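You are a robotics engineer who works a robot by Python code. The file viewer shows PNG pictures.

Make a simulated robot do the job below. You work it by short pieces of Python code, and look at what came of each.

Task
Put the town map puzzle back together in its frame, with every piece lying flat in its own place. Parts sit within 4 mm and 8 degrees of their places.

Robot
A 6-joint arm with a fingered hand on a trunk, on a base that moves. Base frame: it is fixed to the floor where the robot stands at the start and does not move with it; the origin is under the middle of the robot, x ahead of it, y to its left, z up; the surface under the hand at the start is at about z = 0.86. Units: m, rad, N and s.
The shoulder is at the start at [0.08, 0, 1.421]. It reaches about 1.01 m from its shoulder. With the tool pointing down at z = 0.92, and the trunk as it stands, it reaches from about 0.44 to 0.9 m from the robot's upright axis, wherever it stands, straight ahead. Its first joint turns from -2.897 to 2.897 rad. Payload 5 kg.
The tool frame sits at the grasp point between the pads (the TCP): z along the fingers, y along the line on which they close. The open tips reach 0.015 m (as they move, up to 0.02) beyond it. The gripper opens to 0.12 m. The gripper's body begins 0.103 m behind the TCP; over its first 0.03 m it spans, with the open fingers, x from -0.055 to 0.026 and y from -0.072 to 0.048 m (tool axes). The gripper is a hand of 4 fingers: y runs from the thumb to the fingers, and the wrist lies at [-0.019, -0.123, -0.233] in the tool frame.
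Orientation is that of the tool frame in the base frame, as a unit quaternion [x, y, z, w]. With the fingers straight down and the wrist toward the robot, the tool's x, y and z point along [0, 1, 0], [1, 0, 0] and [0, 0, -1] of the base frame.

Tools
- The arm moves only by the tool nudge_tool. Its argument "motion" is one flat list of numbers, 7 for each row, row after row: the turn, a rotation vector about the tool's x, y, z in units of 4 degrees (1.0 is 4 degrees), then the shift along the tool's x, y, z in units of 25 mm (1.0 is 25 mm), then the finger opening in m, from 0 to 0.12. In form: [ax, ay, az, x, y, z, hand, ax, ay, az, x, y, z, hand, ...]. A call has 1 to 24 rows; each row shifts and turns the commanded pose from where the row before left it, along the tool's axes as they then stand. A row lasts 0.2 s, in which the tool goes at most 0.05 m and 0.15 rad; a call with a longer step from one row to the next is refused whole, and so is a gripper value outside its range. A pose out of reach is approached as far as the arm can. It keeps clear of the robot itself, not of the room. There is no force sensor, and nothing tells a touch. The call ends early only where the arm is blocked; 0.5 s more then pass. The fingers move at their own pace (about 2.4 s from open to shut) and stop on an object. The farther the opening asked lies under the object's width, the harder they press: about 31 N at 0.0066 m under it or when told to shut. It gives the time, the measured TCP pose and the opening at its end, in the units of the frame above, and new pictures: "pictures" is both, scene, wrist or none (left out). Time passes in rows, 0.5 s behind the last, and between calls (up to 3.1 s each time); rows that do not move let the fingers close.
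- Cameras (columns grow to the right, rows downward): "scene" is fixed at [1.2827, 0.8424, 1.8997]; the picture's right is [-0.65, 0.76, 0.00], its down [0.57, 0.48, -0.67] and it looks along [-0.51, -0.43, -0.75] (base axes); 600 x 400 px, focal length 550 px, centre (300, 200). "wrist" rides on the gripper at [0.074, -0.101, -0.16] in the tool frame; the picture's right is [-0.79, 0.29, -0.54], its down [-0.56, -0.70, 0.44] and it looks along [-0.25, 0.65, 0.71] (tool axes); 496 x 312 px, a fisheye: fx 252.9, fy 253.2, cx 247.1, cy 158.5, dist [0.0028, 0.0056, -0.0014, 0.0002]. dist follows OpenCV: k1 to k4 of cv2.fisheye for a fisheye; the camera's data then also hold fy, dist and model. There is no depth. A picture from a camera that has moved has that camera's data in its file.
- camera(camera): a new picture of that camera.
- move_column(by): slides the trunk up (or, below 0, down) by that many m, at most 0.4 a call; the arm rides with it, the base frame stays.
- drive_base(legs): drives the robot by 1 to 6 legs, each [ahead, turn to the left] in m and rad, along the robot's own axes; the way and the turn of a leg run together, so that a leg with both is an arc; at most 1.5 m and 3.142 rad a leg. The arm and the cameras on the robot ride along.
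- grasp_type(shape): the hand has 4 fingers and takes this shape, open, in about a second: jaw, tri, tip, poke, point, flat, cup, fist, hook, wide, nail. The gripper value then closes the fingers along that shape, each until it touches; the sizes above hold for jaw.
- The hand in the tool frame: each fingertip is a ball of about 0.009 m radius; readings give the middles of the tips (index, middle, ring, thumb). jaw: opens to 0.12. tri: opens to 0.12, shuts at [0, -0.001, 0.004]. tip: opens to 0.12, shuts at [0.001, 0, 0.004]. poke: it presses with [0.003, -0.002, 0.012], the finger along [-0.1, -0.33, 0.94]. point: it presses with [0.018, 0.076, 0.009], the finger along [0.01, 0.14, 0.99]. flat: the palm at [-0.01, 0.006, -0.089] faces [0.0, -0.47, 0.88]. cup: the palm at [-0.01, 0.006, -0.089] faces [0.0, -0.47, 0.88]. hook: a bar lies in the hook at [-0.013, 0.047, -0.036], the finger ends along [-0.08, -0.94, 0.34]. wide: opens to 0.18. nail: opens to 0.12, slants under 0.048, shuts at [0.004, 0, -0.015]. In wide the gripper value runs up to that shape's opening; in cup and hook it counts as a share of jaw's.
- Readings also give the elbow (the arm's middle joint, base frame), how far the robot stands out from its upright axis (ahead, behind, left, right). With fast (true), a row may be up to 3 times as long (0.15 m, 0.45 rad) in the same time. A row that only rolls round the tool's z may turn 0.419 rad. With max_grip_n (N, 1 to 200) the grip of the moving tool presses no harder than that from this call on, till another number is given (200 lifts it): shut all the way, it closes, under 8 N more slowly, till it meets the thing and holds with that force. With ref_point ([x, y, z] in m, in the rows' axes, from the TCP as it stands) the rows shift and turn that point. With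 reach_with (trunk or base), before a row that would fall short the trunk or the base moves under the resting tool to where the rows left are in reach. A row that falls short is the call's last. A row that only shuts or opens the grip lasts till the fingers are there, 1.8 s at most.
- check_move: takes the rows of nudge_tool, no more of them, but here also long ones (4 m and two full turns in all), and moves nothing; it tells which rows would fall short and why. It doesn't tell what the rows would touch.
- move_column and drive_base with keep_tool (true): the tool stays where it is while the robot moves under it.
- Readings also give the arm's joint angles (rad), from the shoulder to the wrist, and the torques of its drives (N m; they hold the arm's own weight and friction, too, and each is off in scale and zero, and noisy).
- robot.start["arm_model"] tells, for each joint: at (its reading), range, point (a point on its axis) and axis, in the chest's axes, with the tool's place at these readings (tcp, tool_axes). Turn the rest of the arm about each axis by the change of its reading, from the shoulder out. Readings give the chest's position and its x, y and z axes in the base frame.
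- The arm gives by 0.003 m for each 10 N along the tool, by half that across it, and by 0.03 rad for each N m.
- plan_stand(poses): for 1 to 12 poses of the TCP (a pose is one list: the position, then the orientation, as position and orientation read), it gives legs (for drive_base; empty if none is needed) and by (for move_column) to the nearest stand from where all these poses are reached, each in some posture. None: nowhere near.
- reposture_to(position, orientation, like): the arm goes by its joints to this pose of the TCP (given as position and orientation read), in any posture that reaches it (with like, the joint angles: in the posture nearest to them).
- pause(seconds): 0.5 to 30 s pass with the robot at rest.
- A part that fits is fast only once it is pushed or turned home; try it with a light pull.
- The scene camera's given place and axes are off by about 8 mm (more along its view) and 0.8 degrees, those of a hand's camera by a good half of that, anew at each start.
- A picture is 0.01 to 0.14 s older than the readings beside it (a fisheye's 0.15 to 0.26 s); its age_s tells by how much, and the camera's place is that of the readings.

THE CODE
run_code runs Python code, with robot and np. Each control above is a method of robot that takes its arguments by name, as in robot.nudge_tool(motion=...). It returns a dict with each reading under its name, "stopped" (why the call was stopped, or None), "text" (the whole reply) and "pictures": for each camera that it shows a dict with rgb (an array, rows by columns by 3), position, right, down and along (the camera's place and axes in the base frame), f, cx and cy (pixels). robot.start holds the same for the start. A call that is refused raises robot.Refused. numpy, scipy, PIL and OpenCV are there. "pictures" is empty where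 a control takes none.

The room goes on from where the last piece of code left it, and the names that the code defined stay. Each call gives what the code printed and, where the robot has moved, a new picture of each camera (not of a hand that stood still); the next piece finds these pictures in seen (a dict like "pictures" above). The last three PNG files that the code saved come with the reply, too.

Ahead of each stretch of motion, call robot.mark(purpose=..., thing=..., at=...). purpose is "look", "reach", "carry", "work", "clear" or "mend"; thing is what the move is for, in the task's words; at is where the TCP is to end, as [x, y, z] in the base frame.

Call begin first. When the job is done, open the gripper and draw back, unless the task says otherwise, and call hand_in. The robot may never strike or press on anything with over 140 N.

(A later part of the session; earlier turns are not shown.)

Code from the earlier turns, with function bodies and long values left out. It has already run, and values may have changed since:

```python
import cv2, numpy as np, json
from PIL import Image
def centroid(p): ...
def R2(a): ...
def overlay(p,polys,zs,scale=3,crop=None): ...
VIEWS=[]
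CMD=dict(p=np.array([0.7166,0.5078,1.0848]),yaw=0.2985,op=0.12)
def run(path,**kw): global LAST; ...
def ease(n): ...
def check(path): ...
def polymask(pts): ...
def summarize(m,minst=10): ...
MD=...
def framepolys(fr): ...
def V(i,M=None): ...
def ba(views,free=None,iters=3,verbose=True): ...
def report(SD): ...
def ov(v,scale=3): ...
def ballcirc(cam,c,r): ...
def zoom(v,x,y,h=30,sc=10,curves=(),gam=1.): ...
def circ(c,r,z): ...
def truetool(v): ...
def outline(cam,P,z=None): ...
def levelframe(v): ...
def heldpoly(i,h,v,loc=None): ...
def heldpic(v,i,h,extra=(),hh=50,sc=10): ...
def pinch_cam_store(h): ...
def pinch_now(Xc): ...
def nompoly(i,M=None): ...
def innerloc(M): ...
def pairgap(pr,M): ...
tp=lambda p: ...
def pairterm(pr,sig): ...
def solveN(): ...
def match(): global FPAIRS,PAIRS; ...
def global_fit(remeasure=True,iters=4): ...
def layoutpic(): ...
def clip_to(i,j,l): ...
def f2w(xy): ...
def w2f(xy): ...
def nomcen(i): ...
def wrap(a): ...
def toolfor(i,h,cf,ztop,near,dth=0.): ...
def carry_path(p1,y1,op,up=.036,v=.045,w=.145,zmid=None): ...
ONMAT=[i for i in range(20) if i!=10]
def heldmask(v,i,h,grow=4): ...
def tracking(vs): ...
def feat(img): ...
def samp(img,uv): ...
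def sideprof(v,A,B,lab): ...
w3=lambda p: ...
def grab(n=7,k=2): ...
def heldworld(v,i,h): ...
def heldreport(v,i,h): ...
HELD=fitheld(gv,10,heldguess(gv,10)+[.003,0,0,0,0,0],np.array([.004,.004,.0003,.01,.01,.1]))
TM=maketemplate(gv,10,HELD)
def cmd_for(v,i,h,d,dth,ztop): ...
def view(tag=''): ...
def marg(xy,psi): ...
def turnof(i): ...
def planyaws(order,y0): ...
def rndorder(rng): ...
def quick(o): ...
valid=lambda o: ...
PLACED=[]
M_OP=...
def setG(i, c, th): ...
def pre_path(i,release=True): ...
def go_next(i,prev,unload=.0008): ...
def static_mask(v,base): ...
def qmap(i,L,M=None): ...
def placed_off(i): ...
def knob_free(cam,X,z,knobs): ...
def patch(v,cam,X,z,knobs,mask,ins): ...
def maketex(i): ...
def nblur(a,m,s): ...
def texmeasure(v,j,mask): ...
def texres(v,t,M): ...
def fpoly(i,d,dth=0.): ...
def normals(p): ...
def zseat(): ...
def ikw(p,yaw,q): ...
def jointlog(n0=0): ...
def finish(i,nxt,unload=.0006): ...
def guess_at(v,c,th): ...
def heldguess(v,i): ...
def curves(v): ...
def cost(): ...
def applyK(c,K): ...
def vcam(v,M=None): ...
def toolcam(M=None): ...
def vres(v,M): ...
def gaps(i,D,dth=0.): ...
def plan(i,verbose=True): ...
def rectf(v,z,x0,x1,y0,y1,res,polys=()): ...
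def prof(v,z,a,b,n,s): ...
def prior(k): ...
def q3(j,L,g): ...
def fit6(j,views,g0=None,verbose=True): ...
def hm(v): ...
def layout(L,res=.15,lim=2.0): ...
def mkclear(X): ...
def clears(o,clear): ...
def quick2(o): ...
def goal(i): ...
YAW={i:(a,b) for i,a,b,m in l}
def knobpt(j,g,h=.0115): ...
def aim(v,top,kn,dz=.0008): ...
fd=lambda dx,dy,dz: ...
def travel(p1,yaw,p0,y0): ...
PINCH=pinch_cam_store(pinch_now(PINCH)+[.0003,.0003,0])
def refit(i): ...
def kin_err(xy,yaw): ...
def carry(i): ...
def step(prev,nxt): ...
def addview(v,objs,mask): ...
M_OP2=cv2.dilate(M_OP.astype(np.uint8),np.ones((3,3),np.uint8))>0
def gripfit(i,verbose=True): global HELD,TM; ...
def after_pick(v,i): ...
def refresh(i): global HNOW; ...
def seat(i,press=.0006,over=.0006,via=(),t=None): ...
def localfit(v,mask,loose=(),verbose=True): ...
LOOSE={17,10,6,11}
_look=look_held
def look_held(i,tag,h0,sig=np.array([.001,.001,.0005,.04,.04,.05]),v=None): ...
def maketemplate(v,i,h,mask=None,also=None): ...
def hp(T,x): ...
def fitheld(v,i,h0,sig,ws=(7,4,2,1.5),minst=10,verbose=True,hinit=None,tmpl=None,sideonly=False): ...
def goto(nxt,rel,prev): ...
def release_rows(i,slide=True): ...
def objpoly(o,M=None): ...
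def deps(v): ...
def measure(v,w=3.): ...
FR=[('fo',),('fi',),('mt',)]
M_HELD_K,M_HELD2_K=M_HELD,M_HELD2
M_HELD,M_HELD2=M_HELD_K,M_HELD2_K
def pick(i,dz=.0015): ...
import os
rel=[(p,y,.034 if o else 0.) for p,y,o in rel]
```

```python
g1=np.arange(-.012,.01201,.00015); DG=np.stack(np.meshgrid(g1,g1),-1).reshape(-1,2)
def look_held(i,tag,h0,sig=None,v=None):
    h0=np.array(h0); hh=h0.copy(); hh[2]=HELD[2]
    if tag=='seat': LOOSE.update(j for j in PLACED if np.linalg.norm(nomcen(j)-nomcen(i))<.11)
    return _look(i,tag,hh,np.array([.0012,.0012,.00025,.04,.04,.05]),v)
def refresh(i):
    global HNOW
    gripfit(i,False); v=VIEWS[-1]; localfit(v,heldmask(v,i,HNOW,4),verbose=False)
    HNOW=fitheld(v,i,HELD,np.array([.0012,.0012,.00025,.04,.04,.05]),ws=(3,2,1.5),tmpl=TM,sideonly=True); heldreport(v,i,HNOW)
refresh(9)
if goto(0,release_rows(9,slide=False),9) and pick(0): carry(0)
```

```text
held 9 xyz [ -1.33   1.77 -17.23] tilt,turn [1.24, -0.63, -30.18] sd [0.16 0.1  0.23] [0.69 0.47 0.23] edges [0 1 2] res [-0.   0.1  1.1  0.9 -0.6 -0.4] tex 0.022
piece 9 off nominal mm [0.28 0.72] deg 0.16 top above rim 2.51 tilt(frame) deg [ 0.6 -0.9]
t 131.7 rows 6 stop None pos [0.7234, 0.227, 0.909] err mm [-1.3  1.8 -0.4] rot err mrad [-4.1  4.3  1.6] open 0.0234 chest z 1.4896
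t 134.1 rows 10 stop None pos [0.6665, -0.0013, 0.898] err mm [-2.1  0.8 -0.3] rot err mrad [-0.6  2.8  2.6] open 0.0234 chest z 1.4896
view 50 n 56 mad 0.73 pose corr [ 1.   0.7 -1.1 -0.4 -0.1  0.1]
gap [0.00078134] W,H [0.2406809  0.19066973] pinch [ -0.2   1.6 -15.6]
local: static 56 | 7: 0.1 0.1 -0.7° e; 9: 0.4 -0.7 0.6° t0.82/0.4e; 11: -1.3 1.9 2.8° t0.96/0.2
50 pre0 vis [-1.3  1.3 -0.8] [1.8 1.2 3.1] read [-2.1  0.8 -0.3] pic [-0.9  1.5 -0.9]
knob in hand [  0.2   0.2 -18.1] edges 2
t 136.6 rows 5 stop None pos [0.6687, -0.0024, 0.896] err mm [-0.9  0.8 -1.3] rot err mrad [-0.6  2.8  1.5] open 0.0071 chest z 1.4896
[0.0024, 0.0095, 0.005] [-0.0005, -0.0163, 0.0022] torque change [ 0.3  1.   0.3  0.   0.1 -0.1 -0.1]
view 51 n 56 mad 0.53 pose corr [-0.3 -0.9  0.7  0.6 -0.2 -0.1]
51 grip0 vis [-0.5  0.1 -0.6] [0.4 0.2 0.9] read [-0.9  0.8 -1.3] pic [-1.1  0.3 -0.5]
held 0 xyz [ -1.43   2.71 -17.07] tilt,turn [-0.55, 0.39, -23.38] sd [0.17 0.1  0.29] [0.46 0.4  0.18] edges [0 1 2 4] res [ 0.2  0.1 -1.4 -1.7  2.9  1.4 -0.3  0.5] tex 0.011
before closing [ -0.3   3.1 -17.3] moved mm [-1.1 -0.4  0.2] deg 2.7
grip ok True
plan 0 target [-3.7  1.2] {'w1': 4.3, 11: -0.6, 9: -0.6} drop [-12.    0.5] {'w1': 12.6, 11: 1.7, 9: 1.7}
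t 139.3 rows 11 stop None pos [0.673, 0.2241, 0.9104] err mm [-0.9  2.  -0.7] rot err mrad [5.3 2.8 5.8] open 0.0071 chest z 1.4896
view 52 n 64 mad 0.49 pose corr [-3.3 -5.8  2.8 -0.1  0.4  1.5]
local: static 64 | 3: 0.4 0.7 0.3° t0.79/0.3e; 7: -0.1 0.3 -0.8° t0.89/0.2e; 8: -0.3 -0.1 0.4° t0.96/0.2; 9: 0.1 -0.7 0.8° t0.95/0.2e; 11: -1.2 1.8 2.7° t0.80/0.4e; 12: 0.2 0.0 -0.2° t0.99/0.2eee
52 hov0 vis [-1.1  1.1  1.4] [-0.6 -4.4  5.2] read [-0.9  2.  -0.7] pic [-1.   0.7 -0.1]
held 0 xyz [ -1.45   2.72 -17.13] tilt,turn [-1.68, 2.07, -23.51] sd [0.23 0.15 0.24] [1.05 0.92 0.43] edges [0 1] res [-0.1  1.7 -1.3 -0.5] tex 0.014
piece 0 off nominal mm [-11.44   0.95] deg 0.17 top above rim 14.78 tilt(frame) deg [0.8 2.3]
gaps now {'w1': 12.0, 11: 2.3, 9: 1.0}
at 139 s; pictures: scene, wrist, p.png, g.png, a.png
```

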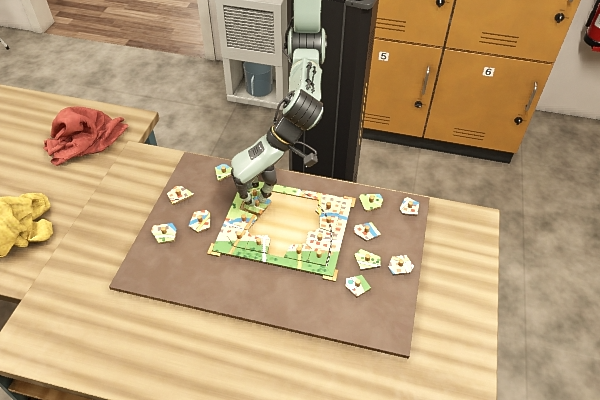

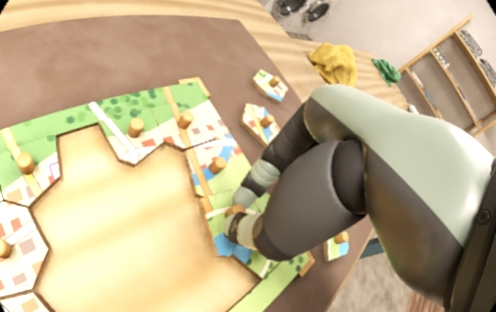

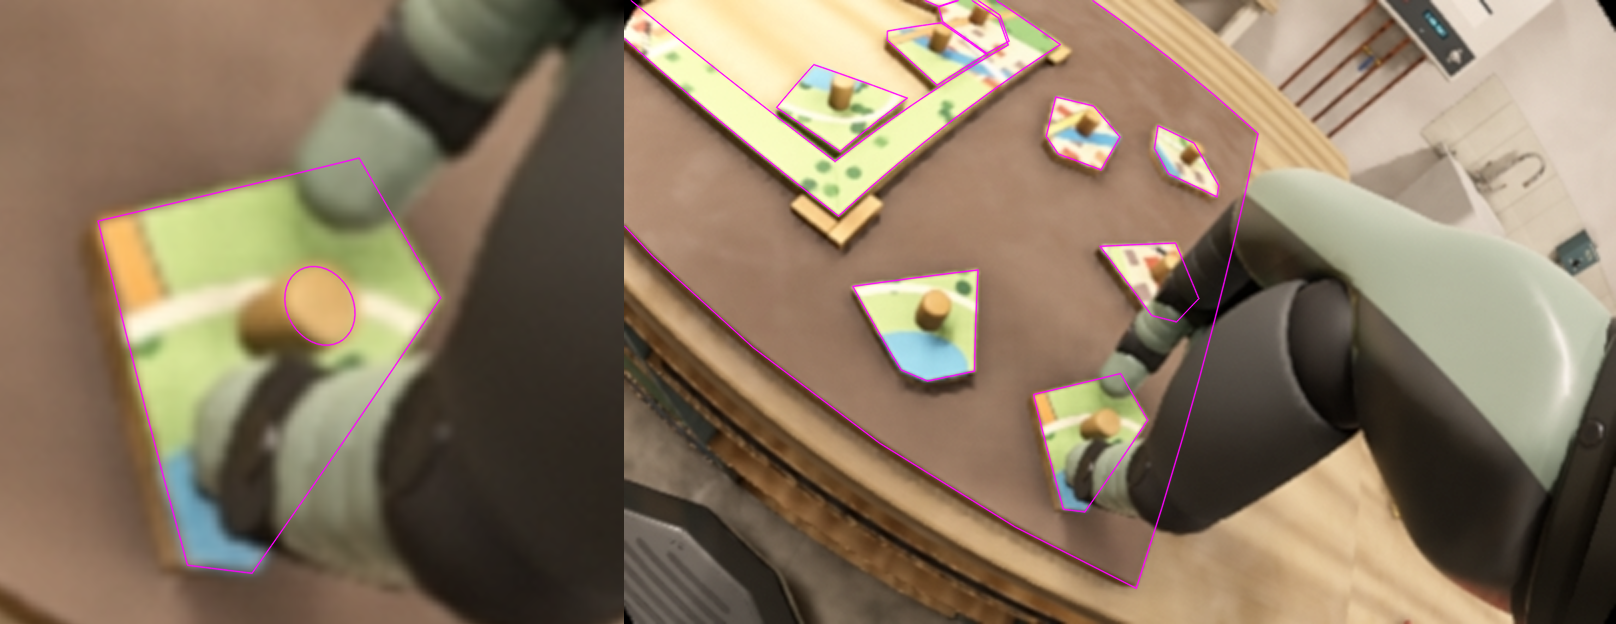

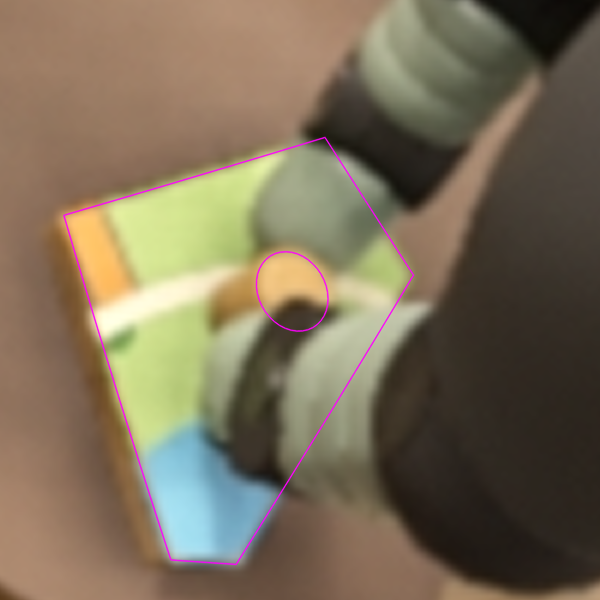

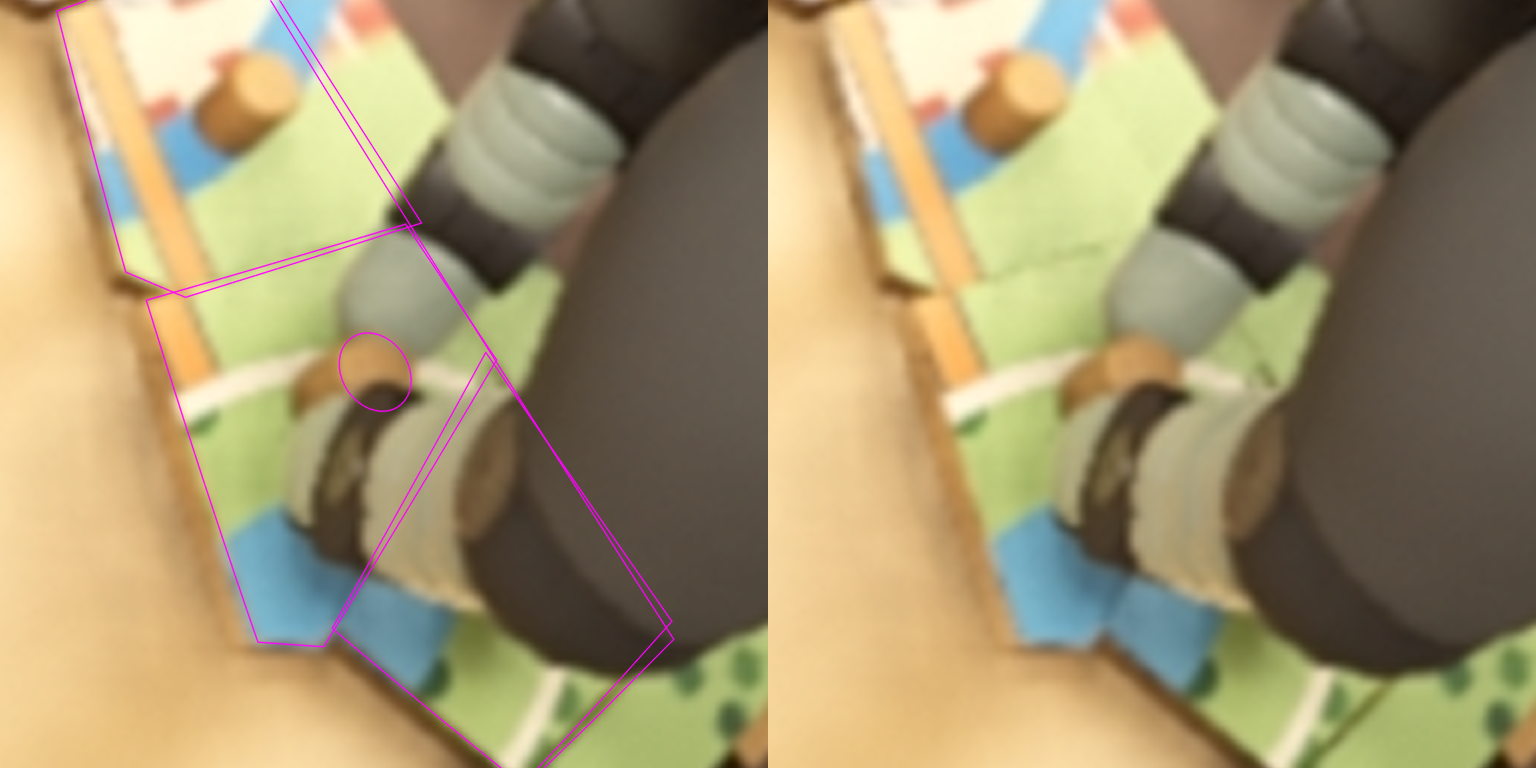

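```python
refit(0); v=seat(0,over=.0002,via=[(-.008,.0002),(-.004,-.0003)],t=np.array([.0003,-.0003]))
```

```text
gap [0.00077277] W,H,b [240.7 190.6  21.7] zf-zp [1.1]
held 0 xyz [ -1.43   2.67 -17.17] tilt,turn [-1.65, 2.04, -23.5] sd [0.23 0.15 0.24] [1.05 0.92 0.43] edges [0 1] res [-0.   1.7 -1.2 -0.5] tex 0.014
piece 0 off nominal mm [-11.42   0.96] deg 0.20 top above rim 14.72 tilt(frame) deg [0.8 2.2]
plan 0 target [-4.2  0.9] {'w1': 4.8, 11: -0.4, 9: -0.4} drop [-12.    0.2] {'w1': 12.6, 11: 1.7, 9: 1.8}
t 141.3 rows 9 stop None pos [0.677, 0.2122, 0.9006] err mm [-0.8  1.5  1.8] rot err mrad [ 6.2  1.  -2.3] open 0.0068 chest z 1.4897
torque change [-0.7 -0.3  0.4 -0.8 -0.  -0.3 -0.1]
view 53 n 58 mad 0.62 pose corr [-2.   0.6 -0.  -1.5  0.4 -1. ]
local: static 58 | 3: 0.4 0.7 0.1° t0.72/1.1e; 7: -0.2 0.4 -0.5° t0.89/0.2e; 8: -0.5 -0.0 0.5° t0.97/0.2e; 9: 0.1 -0.7 0.9° t0.96/0.2ee; 11: -0.2 0.4 0.6° t0.85/0.3e; 12: 0.1 -0.0 -0.2° t0.99/0.1eee; 17: -0.7 -1.2 -0.2° e
53 seat0 vis [-2.6  1.8  1.5] [ 4.4  0.4 -1.2] read [-0.8  1.5  1.8] pic [-1.1  1.4  2.5]
held 0 xyz [ -1.3    3.09 -17.17] tilt,turn [-1.8, 0.73, -25.06] sd [0.22 0.15 0.24] [1.05 0.91 0.43] edges [0 1] res [-0.   1.8 -0.9 -1.9] tex 0.013
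piece 0 off nominal mm [-0.97 -0.95] deg -1.91 top above rim 2.56 tilt(frame) deg [-0.   1.8]
gaps now {'w1': 1.0, 11: -1.4, 9: 0.2}
at 141 s; pictures: scene, wrist, a.png
```

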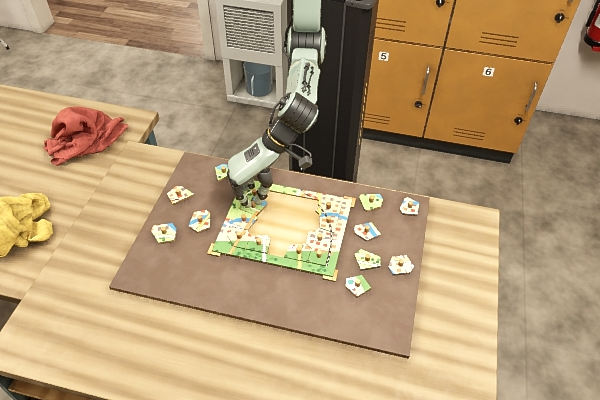

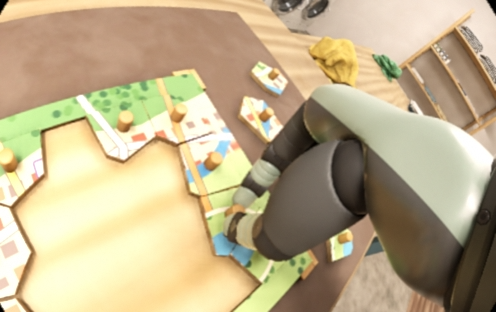

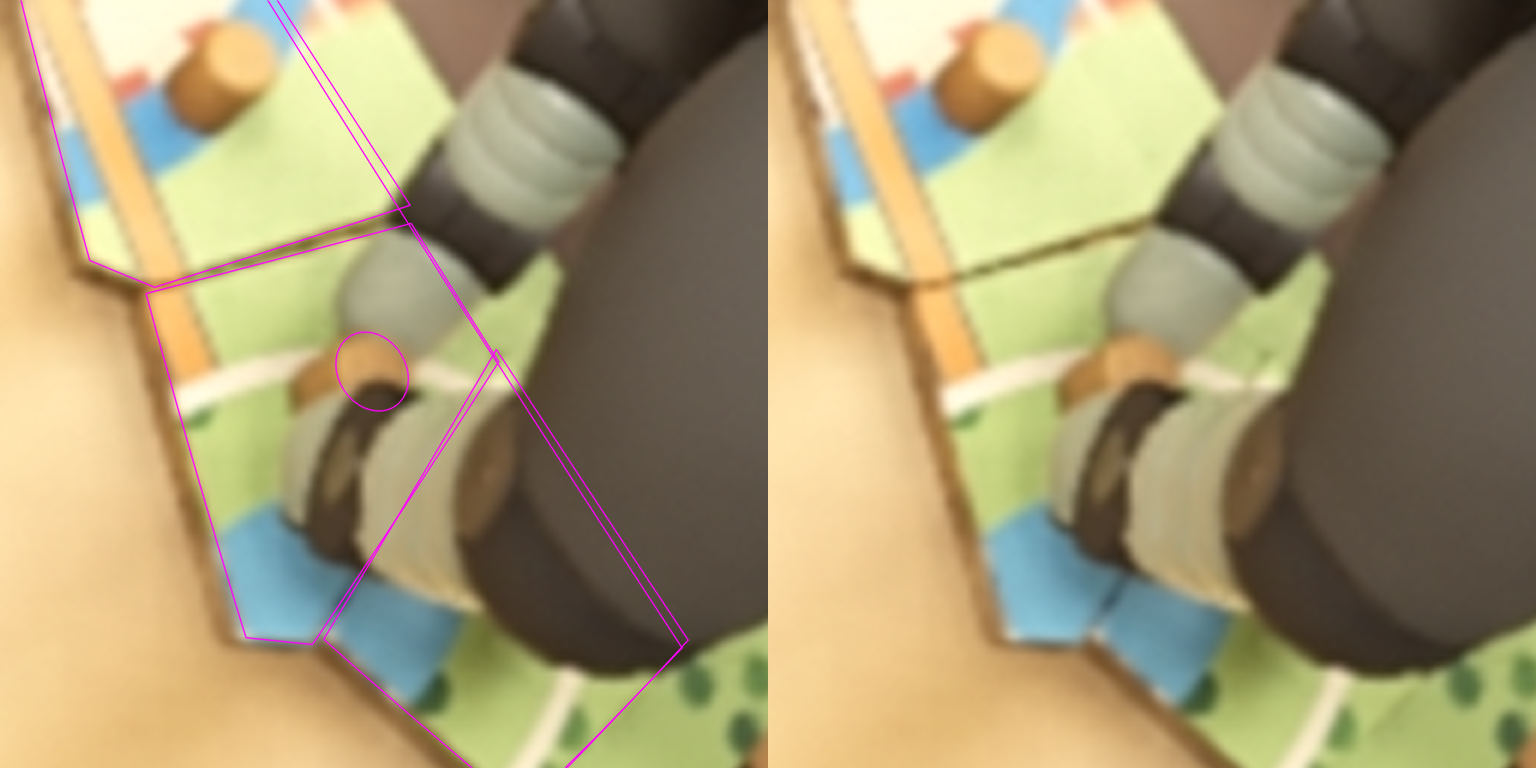

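```python
c,th,n=heldworld(v,0,HNOW); p,y=cmd_for(v,0,HNOW,np.array([.0002,.0001]),0,c[2]+.0003)
robot.mark(purpose='carry',thing='puzzle piece 0',at=p.tolist())
run([(p,y,0.),(p,y,0.)]); v=look_held(0,'seat',HNOW)
robot.mark(purpose='clear',thing='puzzle piece 0',at=p.tolist())
r=run([(p,y,0.)]*2,max_grip_n=1); print(r['fingertips'][0],r['fingertips'][3]); v=look_held(0,'seat',HNOW)
r=run([(p,y,.024)]*2); print(r['fingertips'][0],r['fingertips'][3])
def look_open(i,v=None):
    global M_HELD,M_HELD2
    if v is None: v=view('open%d'%i)
    if i not in PLACED: PLACED.append(i)
    LOOSE.update(j for j in PLACED if np.linalg.norm(nomcen(j)-nomcen(i))<.065)
    addview(v,[('m',j) for j in ONMAT]+FR,static_mask(v,M_OP)); localfit(v,M_OP2); localfit(v,M_OP2,verbose=False); return v
d,dth,z=heldreport(v,0,HNOW); MD['G0']=np.r_[d,dth]; v=look_open(0); print(MD['G0'])
```

```text
t 141.8 rows 2 stop None pos [0.6788, 0.2111, 0.9004] err mm [-0.5  1.   1.3] rot err mrad [ 3.7 -2.6  2.8] open 0.0069 chest z 1.4896
view 54 n 60 mad 0.75 pose corr [ -2.7  -2.5 -13.2  -0.2   0.   -0.9]
local: static 60 | 3: 0.4 0.7 0.0° t0.72/1.0e; 7: -0.1 0.3 -0.5° t0.88/0.2e; 8: -0.5 -0.1 0.4° t0.98/0.3e; 9: 0.5 0.0 0.4° t0.96/0.2e; 11: 0.2 0.1 -0.7° t0.89/0.3e; 12: 0.1 -0.1 -0.2° t0.99/0.1eee; 17: -0.8 -1.2 -0.1° e
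54 seat0 vis [-2.1  1.6  1.1] [ -1.9  -5.6 -11.4] read [-0.5  1.   1.3] pic [-1.9  1.6  2.1]
held 0 xyz [ -1.39   3.08 -17.16] tilt,turn [-1.76, 0.64, -25.34] sd [0.22 0.15 0.24] [1.04 0.91 0.43] edges [0 1] res [ 0.3  0.9 -1.  -0.7] tex 0.013
piece 0 off nominal mm [0.68 0.49] deg -0.88 top above rim 2.51 tilt(frame) deg [-0.6  1.6]
gaps now {'w1': -0.3, 11: 1.0, 9: -0.2}
t 142.6 rows 2 stop None pos [0.6786, 0.2113, 0.9007] err mm [-0.7  1.2  1.6] rot err mrad [ 3.7 -2.6  2.8] open 0.0049 chest z 1.4896
[0.002, 0.0107, 0.0066] [0.0005, -0.0159, 0.0036]
view 55 n 60 mad 0.55 pose corr [-0.8 -1.   0.5  0.1 -0.4 -0.9]
local: static 60 | 3: 0.4 0.8 -0.1° t0.76/1.1e; 7: -0.2 0.4 -0.4° t0.89/0.2e; 8: -0.6 0.0 0.4° t0.97/0.3e; 9: 0.4 0.1 0.3° t0.96/0.2ee; 11: 0.1 0.0 -1.1° t0.93/0.3e; 12: 0.1 -0.0 -0.2° t0.99/0.1eee; 17: -0.9 -1.2 -0.2° e
55 seat0 vis [-2.1  1.3  1.5] [ 0.2 -4.8  3. ] read [-0.7  1.2  1.6] pic [-2.2  1.7  2.4]
held 0 xyz [ -1.23   3.29 -17.19] tilt,turn [-2.36, 0.39, -25.65] sd [0.21 0.14 0.24] [1.   0.89 0.42] edges [0 1] res [ 0.3  0.9 -1.1 -0.7] tex 0.014
piece 0 off nominal mm [0.92 0.59] deg -0.37 top above rim 2.86 tilt(frame) deg [-1.  2.]
gaps now {'w1': -0.4, 11: 0.8, 9: -0.1}
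t 144.5 rows 2 stop None pos [0.6785, 0.2112, 0.9] err mm [-0.8  1.1  0.9] rot err mrad [ 3.7 -2.6  2.8] open 0.0226 chest z 1.4896
[0.0006, 0.021, 0.0043] [0.0005, -0.0221, 0.0039]
piece 0 off nominal mm [0.92 0.59] deg -0.37 top above rim 2.86 tilt(frame) deg [-1.  2.]
view 56 n 60 mad 0.61 pose corr [-0.8 -0.9  0.4  0.1 -0.2 -1. ]
local: static 60 | 0: 0.1 0.3 -0.4° t0.99/0.2e; 3: 0.4 0.8 -0.2° t0.73/0.9e; 7: -0.2 0.4 -0.4° t0.89/0.2e; 8: -0.6 0.0 0.4° t0.98/0.3e; 9: 0.4 0.2 0.2° t0.96/0.2ee; 11: 0.1 -0.1 -1.3° t0.94/0.4e; 12: 0.0 -0.0 -0.2° t0.99/0.1eee; 17: -0.8 -1.2 -0.2° e
[ 0.00003863  0.0003351  -0.00673391]
at 145 s; pictures: scene, wrist, a.png
```

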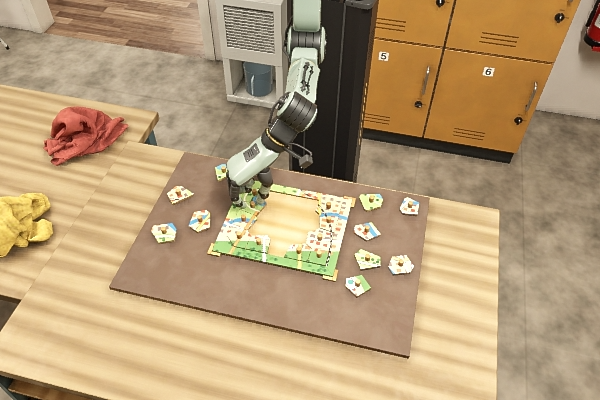

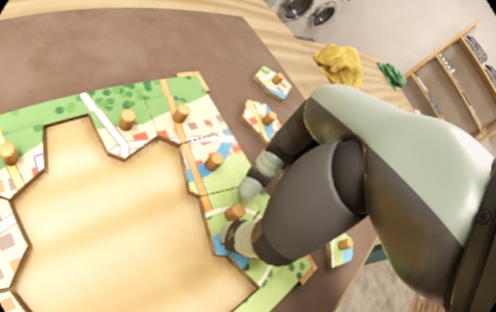

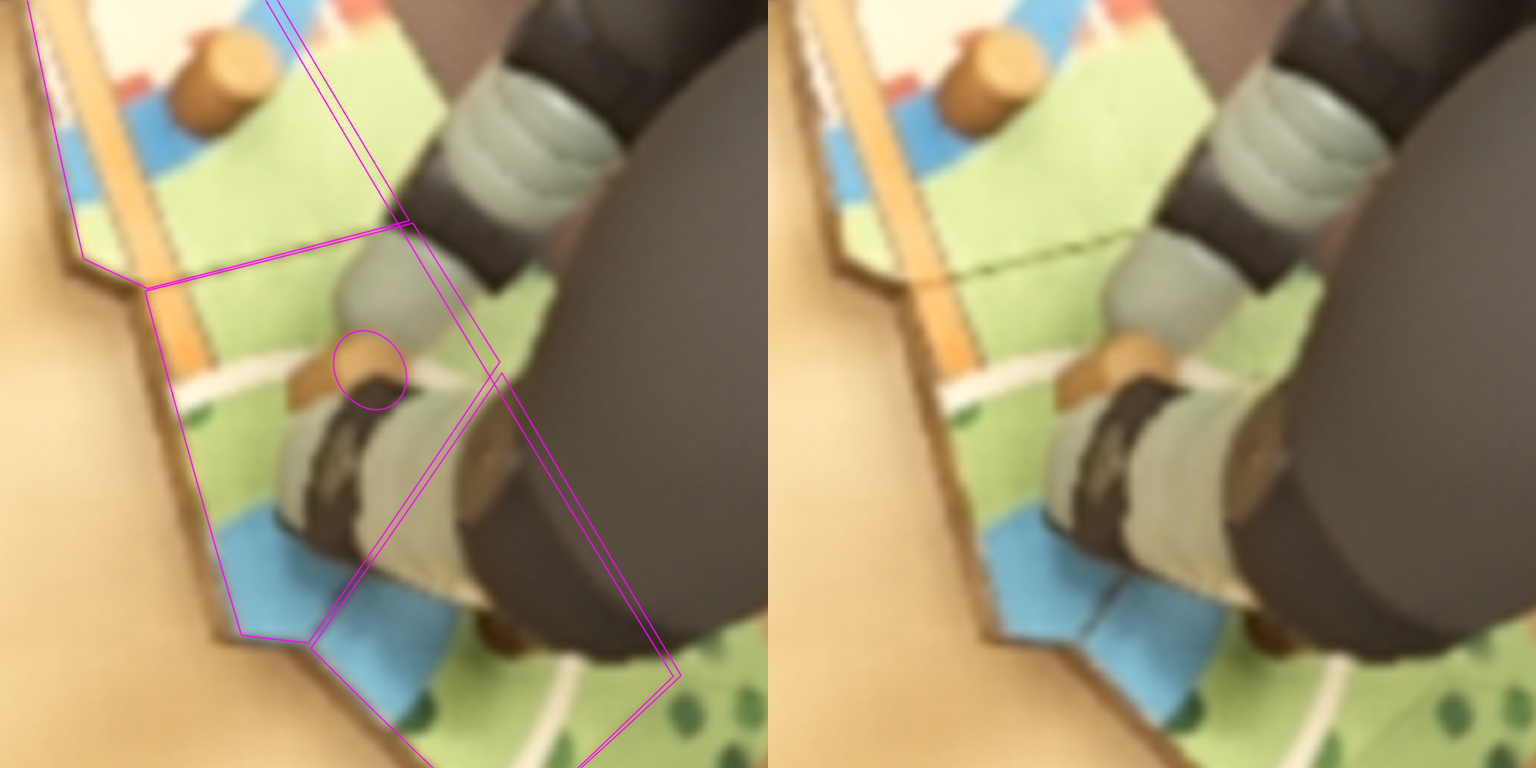

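```python
VIEWS[54].pop('objs',None)
rel=[(CMD['p']+[0,0,.009],CMD['yaw'],.024)]
if goto(1,rel,0) and pick(1): carry(1)
```

```text
t 145.1 rows 1 stop None pos [0.6785, 0.2105, 0.9092] err mm [-0.8  0.4  1.1] rot err mrad [ 3.7 -2.6  2.8] open 0.024 chest z 1.4896
t 147.0 rows 8 stop None pos [0.6339, 0.0721, 0.8958] err mm [-0.1  1.5 -1.6] rot err mrad [-3.7 -1.4 -0.6] open 0.024 chest z 1.4896
view 57 n 56 mad 0.54 pose corr [1.4 1.4 0.3 0.2 0.2 0.5]
gap [0.00078144] W,H [0.24061736 0.19059544] pinch [ -0.2   1.5 -15.6]
local: static 56 | 0: 0.1 0.3 -0.6° t0.95/0.2; 7: -0.1 0.6 -0.3° t0.93/0.5; 9: 0.4 0.2 0.1° t0.95/0.1; 11: -0.0 -0.0 -1.3° t0.95/0.2
57 pre1 vis [-0.9  1.4  0.1] [-5.3 -0.2 -0.6] read [-0.1  1.5 -1.6] pic [-1.2  1.2 -0.4]
knob in hand [ -0.9   1.2 -18. ] edges 3
t 149.4 rows 5 stop None pos [0.6321, 0.0724, 0.8966] err mm [-1.2  1.5  0.1] rot err mrad [-3.7 -1.4  2. ] open 0.006 chest z 1.4896
[0.0023, 0.0129, 0.0042] [0.0003, -0.0131, 0.0042] torque change [ 0.3 -1.6  0.2 -0.7  0.  -0.1 -0.1]
view 58 n 50 mad 0.52 pose corr [-0.3  0.6  2.2  0.9  0.2 -0.1]
58 grip1 vis [-1.4  1.7  0.1] [-5.4 -1.  -0.1] read [-1.2  1.5  0.1] pic [-2.3  1.6  0.2]
held 1 xyz [  0.98   1.97 -17.18] tilt,turn [0.01, 0.28, 49.22] sd [0.2  0.11 0.32] [0.47 0.41 0.25] edges [0 3 4] res [ 0.1 -0.4  0.1  0.4 -0.1 -0.8] tex 0.011
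before closing [  0.3   1.7 -17.1] moved mm [ 0.7  0.3 -0.1] deg 0.2
grip ok True
plan 1 target [ 0.3 -0.4] {'w0': 0.1, 11: 0.1, 0: 1.3} drop [-4.   1.7] {'w0': 2.2, 11: 3.8, 0: 2.2}
Traceback (most recent call last):
  File "code80", line 3, in <module>
    if goto(1,rel,0) and pick(1): carry(1)
                                  ~~~~~^^^
  File "code62", line 22, in carry
    tx=check(path[cut:] if cut else path); assert 'every row is in reach' in tx,tx
                                                  ^^^^^^^^^^^^^^^^^^^^^^^^^^^^^
AssertionError: would fall short: row 7, 8, 9 (row 7: the arm would meet the robot's body; short by 0.005 m and 0.07 rad; another posture of the arm reaches the last pose; with reach_with the robot looks for a place from which the rows are in reach)
fingertips at the last pose, as now bent (base frame): [[0.62, 0.249, 0.908], [0.631, 0.23, 0.98], [0.652, 0.224, 0.988], [0.618, 0.223, 0.909]]
at 149 s; pictures: scene, wrist, p.png, g.png
```

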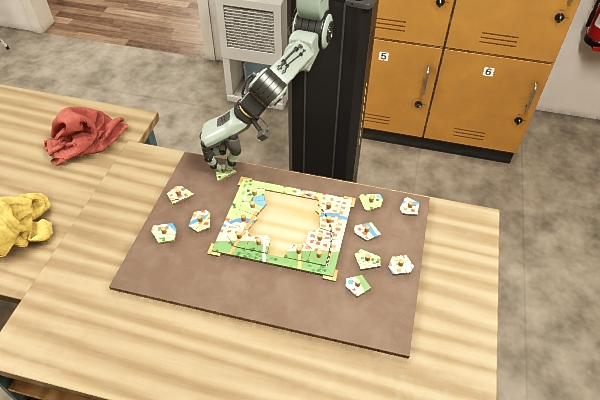

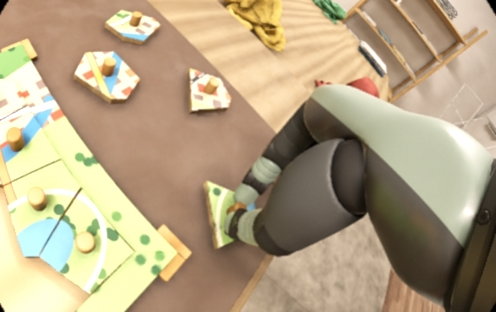

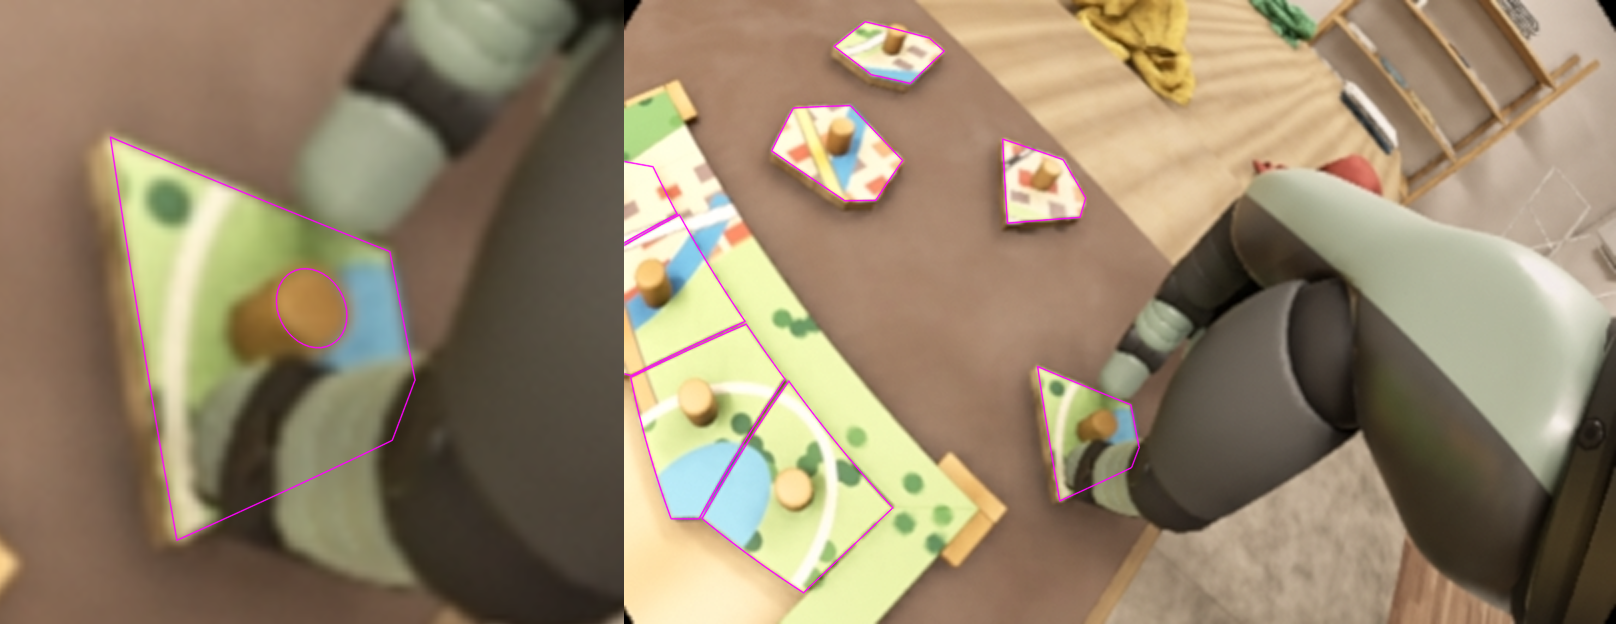

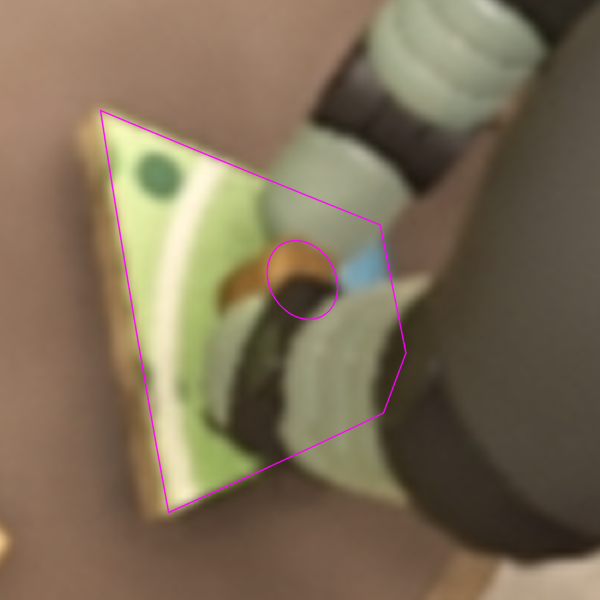

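```python
i=1
t,d=plan(i); p1,y1=toolfor(i,HELD,nomcen(i)+d,zseat()+.0118,YAW[i][1]); p1=p1-kin_err(p1,y1); path0=carry_path(p1,y1,0.)
print(len(path0),p1,np.degrees(y1))
for q in path0: print(q[0].round(3),round(np.degrees(q[1])))
def bowed(path,b):
    P=np.array([q[0] for q in path]); s=np.linalg.norm(P[:,:2]-P[0,:2],axis=1)/np.linalg.norm(P[-1,:2]-P[0,:2])
    out=[]
    for q,ss in zip(path,s):
        u=q[0][:2]-np.array([.189,.029]); u/=np.linalg.norm(u)
        out.append((q[0]+np.r_[u*b*np.sin(np.pi*ss),0],q[1],q[2]))
    return out
for b in [.01,.02,.03,.045]:
    print(b,check(bowed(path0,b))[:200])
```

```text
plan 1 target [ 0.3 -0.4] {'w0': 0.1, 11: 0.1, 0: 1.3} drop [-4.   1.7] {'w0': 2.2, 11: 3.8, 0: 2.2}
19 [0.6212195  0.23473826 0.9123324 ] 81.04644162510293
[0.633 0.071 0.905] -49
[0.633 0.071 0.921] -45
[0.633 0.077 0.933] -37
[0.632 0.088 0.933] -29
[0.631 0.1   0.933] -21
[0.63  0.112 0.933] -12
[0.629 0.124 0.933] -4
[0.629 0.135 0.933] 4
[0.628 0.147 0.933] 12
[0.627 0.159 0.933] 20
[0.626 0.17  0.933] 28
[0.625 0.182 0.933] 36
[0.624 0.194 0.933] 44
[0.623 0.205 0.933] 53
[0.623 0.217 0.933] 61
[0.622 0.229 0.933] 69
[0.621 0.235 0.93 ] 77
[0.621 0.235 0.919] 81
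[0.621 0.235 0.912] 81
0.01 every row is in reach
fingertips at the last pose, as now bent (base frame): [[0.62, 0.249, 0.908], [0.631, 0.231, 0.98], [0.652, 0.224, 0.988], [0.618, 0.223, 0.909]]
0.02 every row is in reach
fingertips at the last pose, as now bent (base frame): [[0.62, 0.249, 0.908], [0.63, 0.23, 0.98], [0.652, 0.224, 0.988], [0.618, 0.223, 0.909]]
0.03 every row is in reach
fingertips at the last pose, as now bent (base frame): [[0.62, 0.249, 0.908], [0.631, 0.23, 0.98], [0.652, 0.224, 0.988], [0.618, 0.223, 0.909]]
0.045 every row is in reach
fingertips at the last pose, as now bent (base frame): [[0.62, 0.249, 0.908], [0.63, 0.23, 0.98], [0.652, 0.224, 0.988], [0.618, 0.223, 0.909]]
at 149 s; pictures: scene, wrist
```

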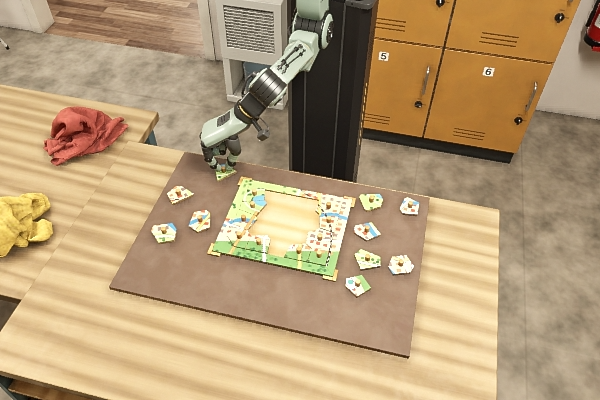

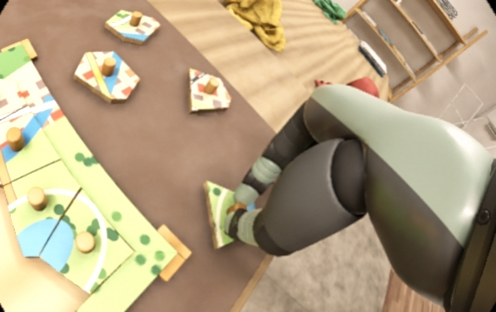

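```python
def safe_path(path):
    for b in [0,.02,.035,.05]:
        pp=bowed(path,b) if b else path; tx=check(pp[-24:] if len(pp)<=24 else pp[:24])
        if 'every row is in reach' in tx:
            if b: print('bow',b)
            return pp
    raise AssertionError(tx)
def carry(i,dd=None):
    t,d=plan(i); d=d if dd is None else np.array(dd)
    p1,y1=toolfor(i,HELD,nomcen(i)+d,zseat()+.0118,YAW[i][1]); p1=p1-kin_err(p1,y1); path=carry_path(p1,y1,0.)
    if len(path)>24: path=carry_path(p1,y1,0.,w=.1495)
    cut=len(path)-24 if len(path)>24 else 0
    path=safe_path(path)
    robot.mark(purpose='carry',thing='puzzle piece %d'%i,at=[*p1[:2],p1[2]-.011])
    if cut: run(path[:cut])
    r=run(path[cut:]); return look_held(i,'hov',HELD)
def goto(nxt,rel,prev):
    yaw=YAW[nxt][0]; pn=pinch_now(PINCH); p1=np.r_[centroid(V(nxt))-R2(yaw)@pn[:2],MD['zp'][0]-pn[2]+.004]; p1=p1-kin_err(p1,yaw)
    path=travel(p1,yaw,rel[-1][0],rel[-1][1]); assert len(path)<=24,len(path)
    path=safe_path(path)
    if len(rel)==1 and len(path)<=23:
        robot.mark(purpose='reach',thing='puzzle piece %d'%nxt,at=(p1-[0,0,.003]).tolist()); run(rel+path,max_grip_n=6)
    else:
        robot.mark(purpose='clear',thing='puzzle piece %d'%prev,at=rel[-1][0].tolist()); run(rel,max_grip_n=2)
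        robot.mark(purpose='reach',thing='puzzle piece %d'%nxt,at=(p1-[0,0,.003]).tolist()); run(path,max_grip_n=6)
    v=view('pre%d'%nxt); addview(v,[('m',j) for j in ONMAT]+FR,static_mask(v,M_OP))
    SD=global_fit(); print('gap',MD['gap'],'W,H',MD['fr'][3:5],'pinch',(pinch_now(PINCH)*1e3).round(1)); localfit(v,M_OP); tracking([v])
    h0=heldguess(v,nxt); ne=sum(x[0]==('m',nxt) for x in v['obs'])//2; print('knob in hand',(h0[:3]*1e3).round(1),'edges',ne)
    Image.fromarray(np.hstack([heldpic(v,nxt,h0,hh=52,sc=6),overlay(vcam(v),*zip(*[objpoly(o) for o in v['objs']+[('q',j) for j in PLACED]]),scale=2)])).save('p.png')
    return ne>=2 and np.abs(h0[:2]-pinch_now(PINCH)[:2]).max()<.005
v=carry(1); refit(1); plan(1)
```

```text
plan 1 target [ 0.3 -0.4] {'w0': 0.1, 11: 0.1, 0: 1.3} drop [-4.   1.7] {'w0': 2.2, 11: 3.8, 0: 2.2}
bow 0.02
t 153.7 rows 19 stop None pos [0.6197, 0.2361, 0.9126] err mm [-1.5  1.4  0.3] rot err mrad [0.3 4.  0.1] open 0.006 chest z 1.4896
view 59 n 70 mad 0.73 pose corr [-0.2  1.7  0.9  2.  -0.3 -1.5]
local: static 70 | 7: -0.1 0.3 -0.4° t0.93/0.6; 8: -0.6 0.0 0.3° e; 9: 0.8 0.1 0.2° t0.87/0.5; 10: -0.6 -0.9 0.5° t0.95/0.3e; 11: -0.1 -0.1 -1.2° t0.94/0.2; 17: -0.5 -1.3 -0.4° t0.96/0.3e
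59 hov1 vis [-0.3  1.7  0.1] [-0.2  4.5 -0.9] read [-1.5  1.4  0.3] pic [-2.2  2.   1.5]
held 1 xyz [  0.73   2.02 -17.21] tilt,turn [-0.04, 1.12, 48.83] sd [0.28 0.12 0.24] [1.28 1.2  0.63] edges [4] res [ 0.3 -1.2] tex 0.037
piece 1 off nominal mm [-4.99  1.87] deg -0.44 top above rim 14.65 tilt(frame) deg [-0.9  0.8]
gaps now {'w0': 2.3, 11: 4.7, 0: 2.6}
gap [0.00078126] W,H,b [240.6 190.6  21.7] zf-zp [1.1]
held 1 xyz [  0.71   2.   -17.18] tilt,turn [0.04, 1.15, 48.83] sd [0.29 0.12 0.24] [1.28 1.2  0.64] edges [4] res [ 0.2 -1.2] tex 0.037
piece 1 off nominal mm [-4.99  1.88] deg -0.40 top above rim 14.61 tilt(frame) deg [-0.8  0.9]
plan 1 target [ 0.2 -0.4] {'w0': 0.1, 11: 0.1, 0: 1.3} drop [-4.   1.7] {'w0': 2.2, 11: 3.7, 0: 2.2}
at 154 s; pictures: scene, wrist, a.png
```

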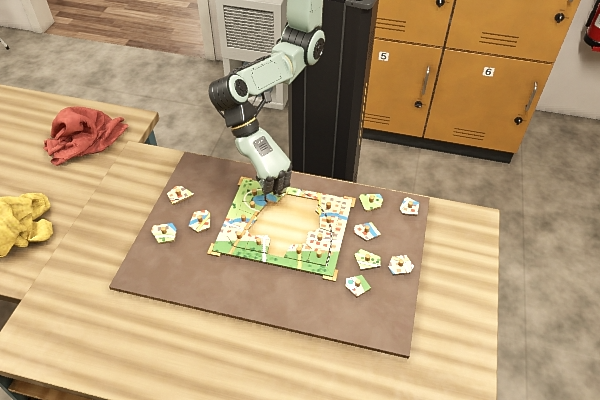

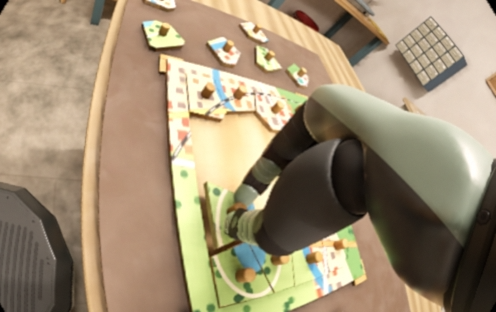

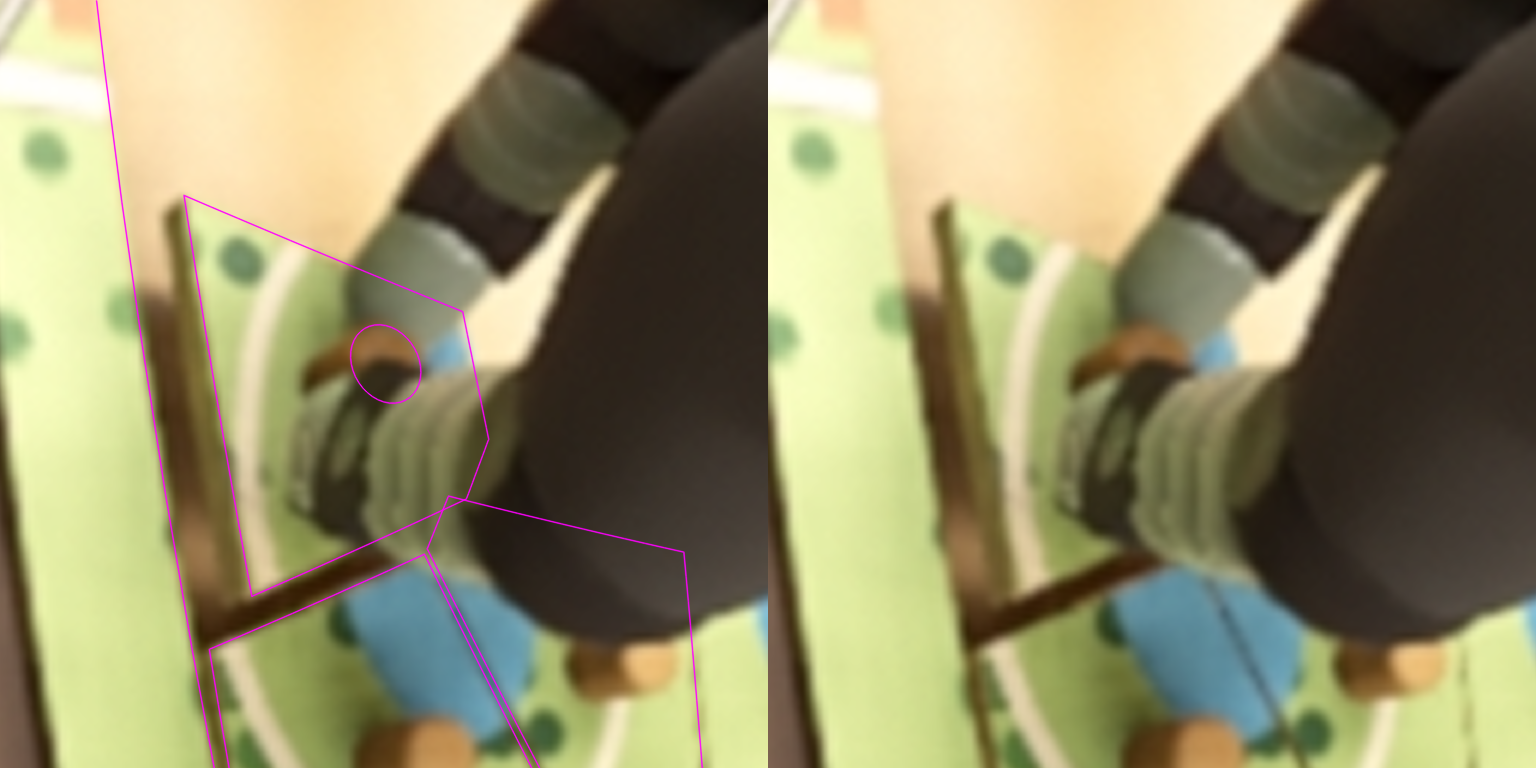

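```python
v=seat(1,over=.0006,via=[(-.002,.0002)],press=.0003)
```

```text
plan 1 target [ 0.2 -0.4] {'w0': 0.1, 11: 0.1, 0: 1.3} drop [-4.   1.7] {'w0': 2.2, 11: 3.7, 0: 2.2}
t 155.7 rows 8 stop None pos [0.6203, 0.2319, 0.9011] err mm [-1.1  3.4  0.7] rot err mrad [-1.5  6.1 -0.9] open 0.006 chest z 1.4897
torque change [-0.1  0.2 -0.4  0.5 -0.  -0.2 -0.1]
view 60 n 54 mad 0.60 pose corr [ 0.3  0.4  0.4  0.2  0.9 -0.1]
local: static 54 | 7: 0.0 0.1 -0.4° t0.91/0.7; 8: -0.5 -0.1 0.3° e; 9: 1.6 0.3 0.5° t0.84/0.5; 10: -0.4 -0.8 0.5° t0.96/0.3e; 11: 0.5 0.1 -0.0° t0.94/0.2; 17: -0.4 -1.3 -0.5° t0.95/0.3e
60 seat1 vis [-0.2  0.8  0.9] [ 1.   3.8 -1.1] read [-1.1  3.4  0.7] pic [-0.4 -0.2  0.9]
held 1 xyz [  0.54   1.93 -17.19] tilt,turn [1.48, 4.35, 47.57] sd [0.27 0.12 0.24] [1.13 1.07 0.6 ] edges [4] res [ 0.8 -0.1] tex 0.046
piece 1 off nominal mm [ 1.7  -0.88] deg -1.26 top above rim 3.49 tilt(frame) deg [-2.7  3.8]
gaps now {'w0': -0.9, 11: -0.5, 0: 0.7}
at 156 s; pictures: scene, wrist, a.png
```

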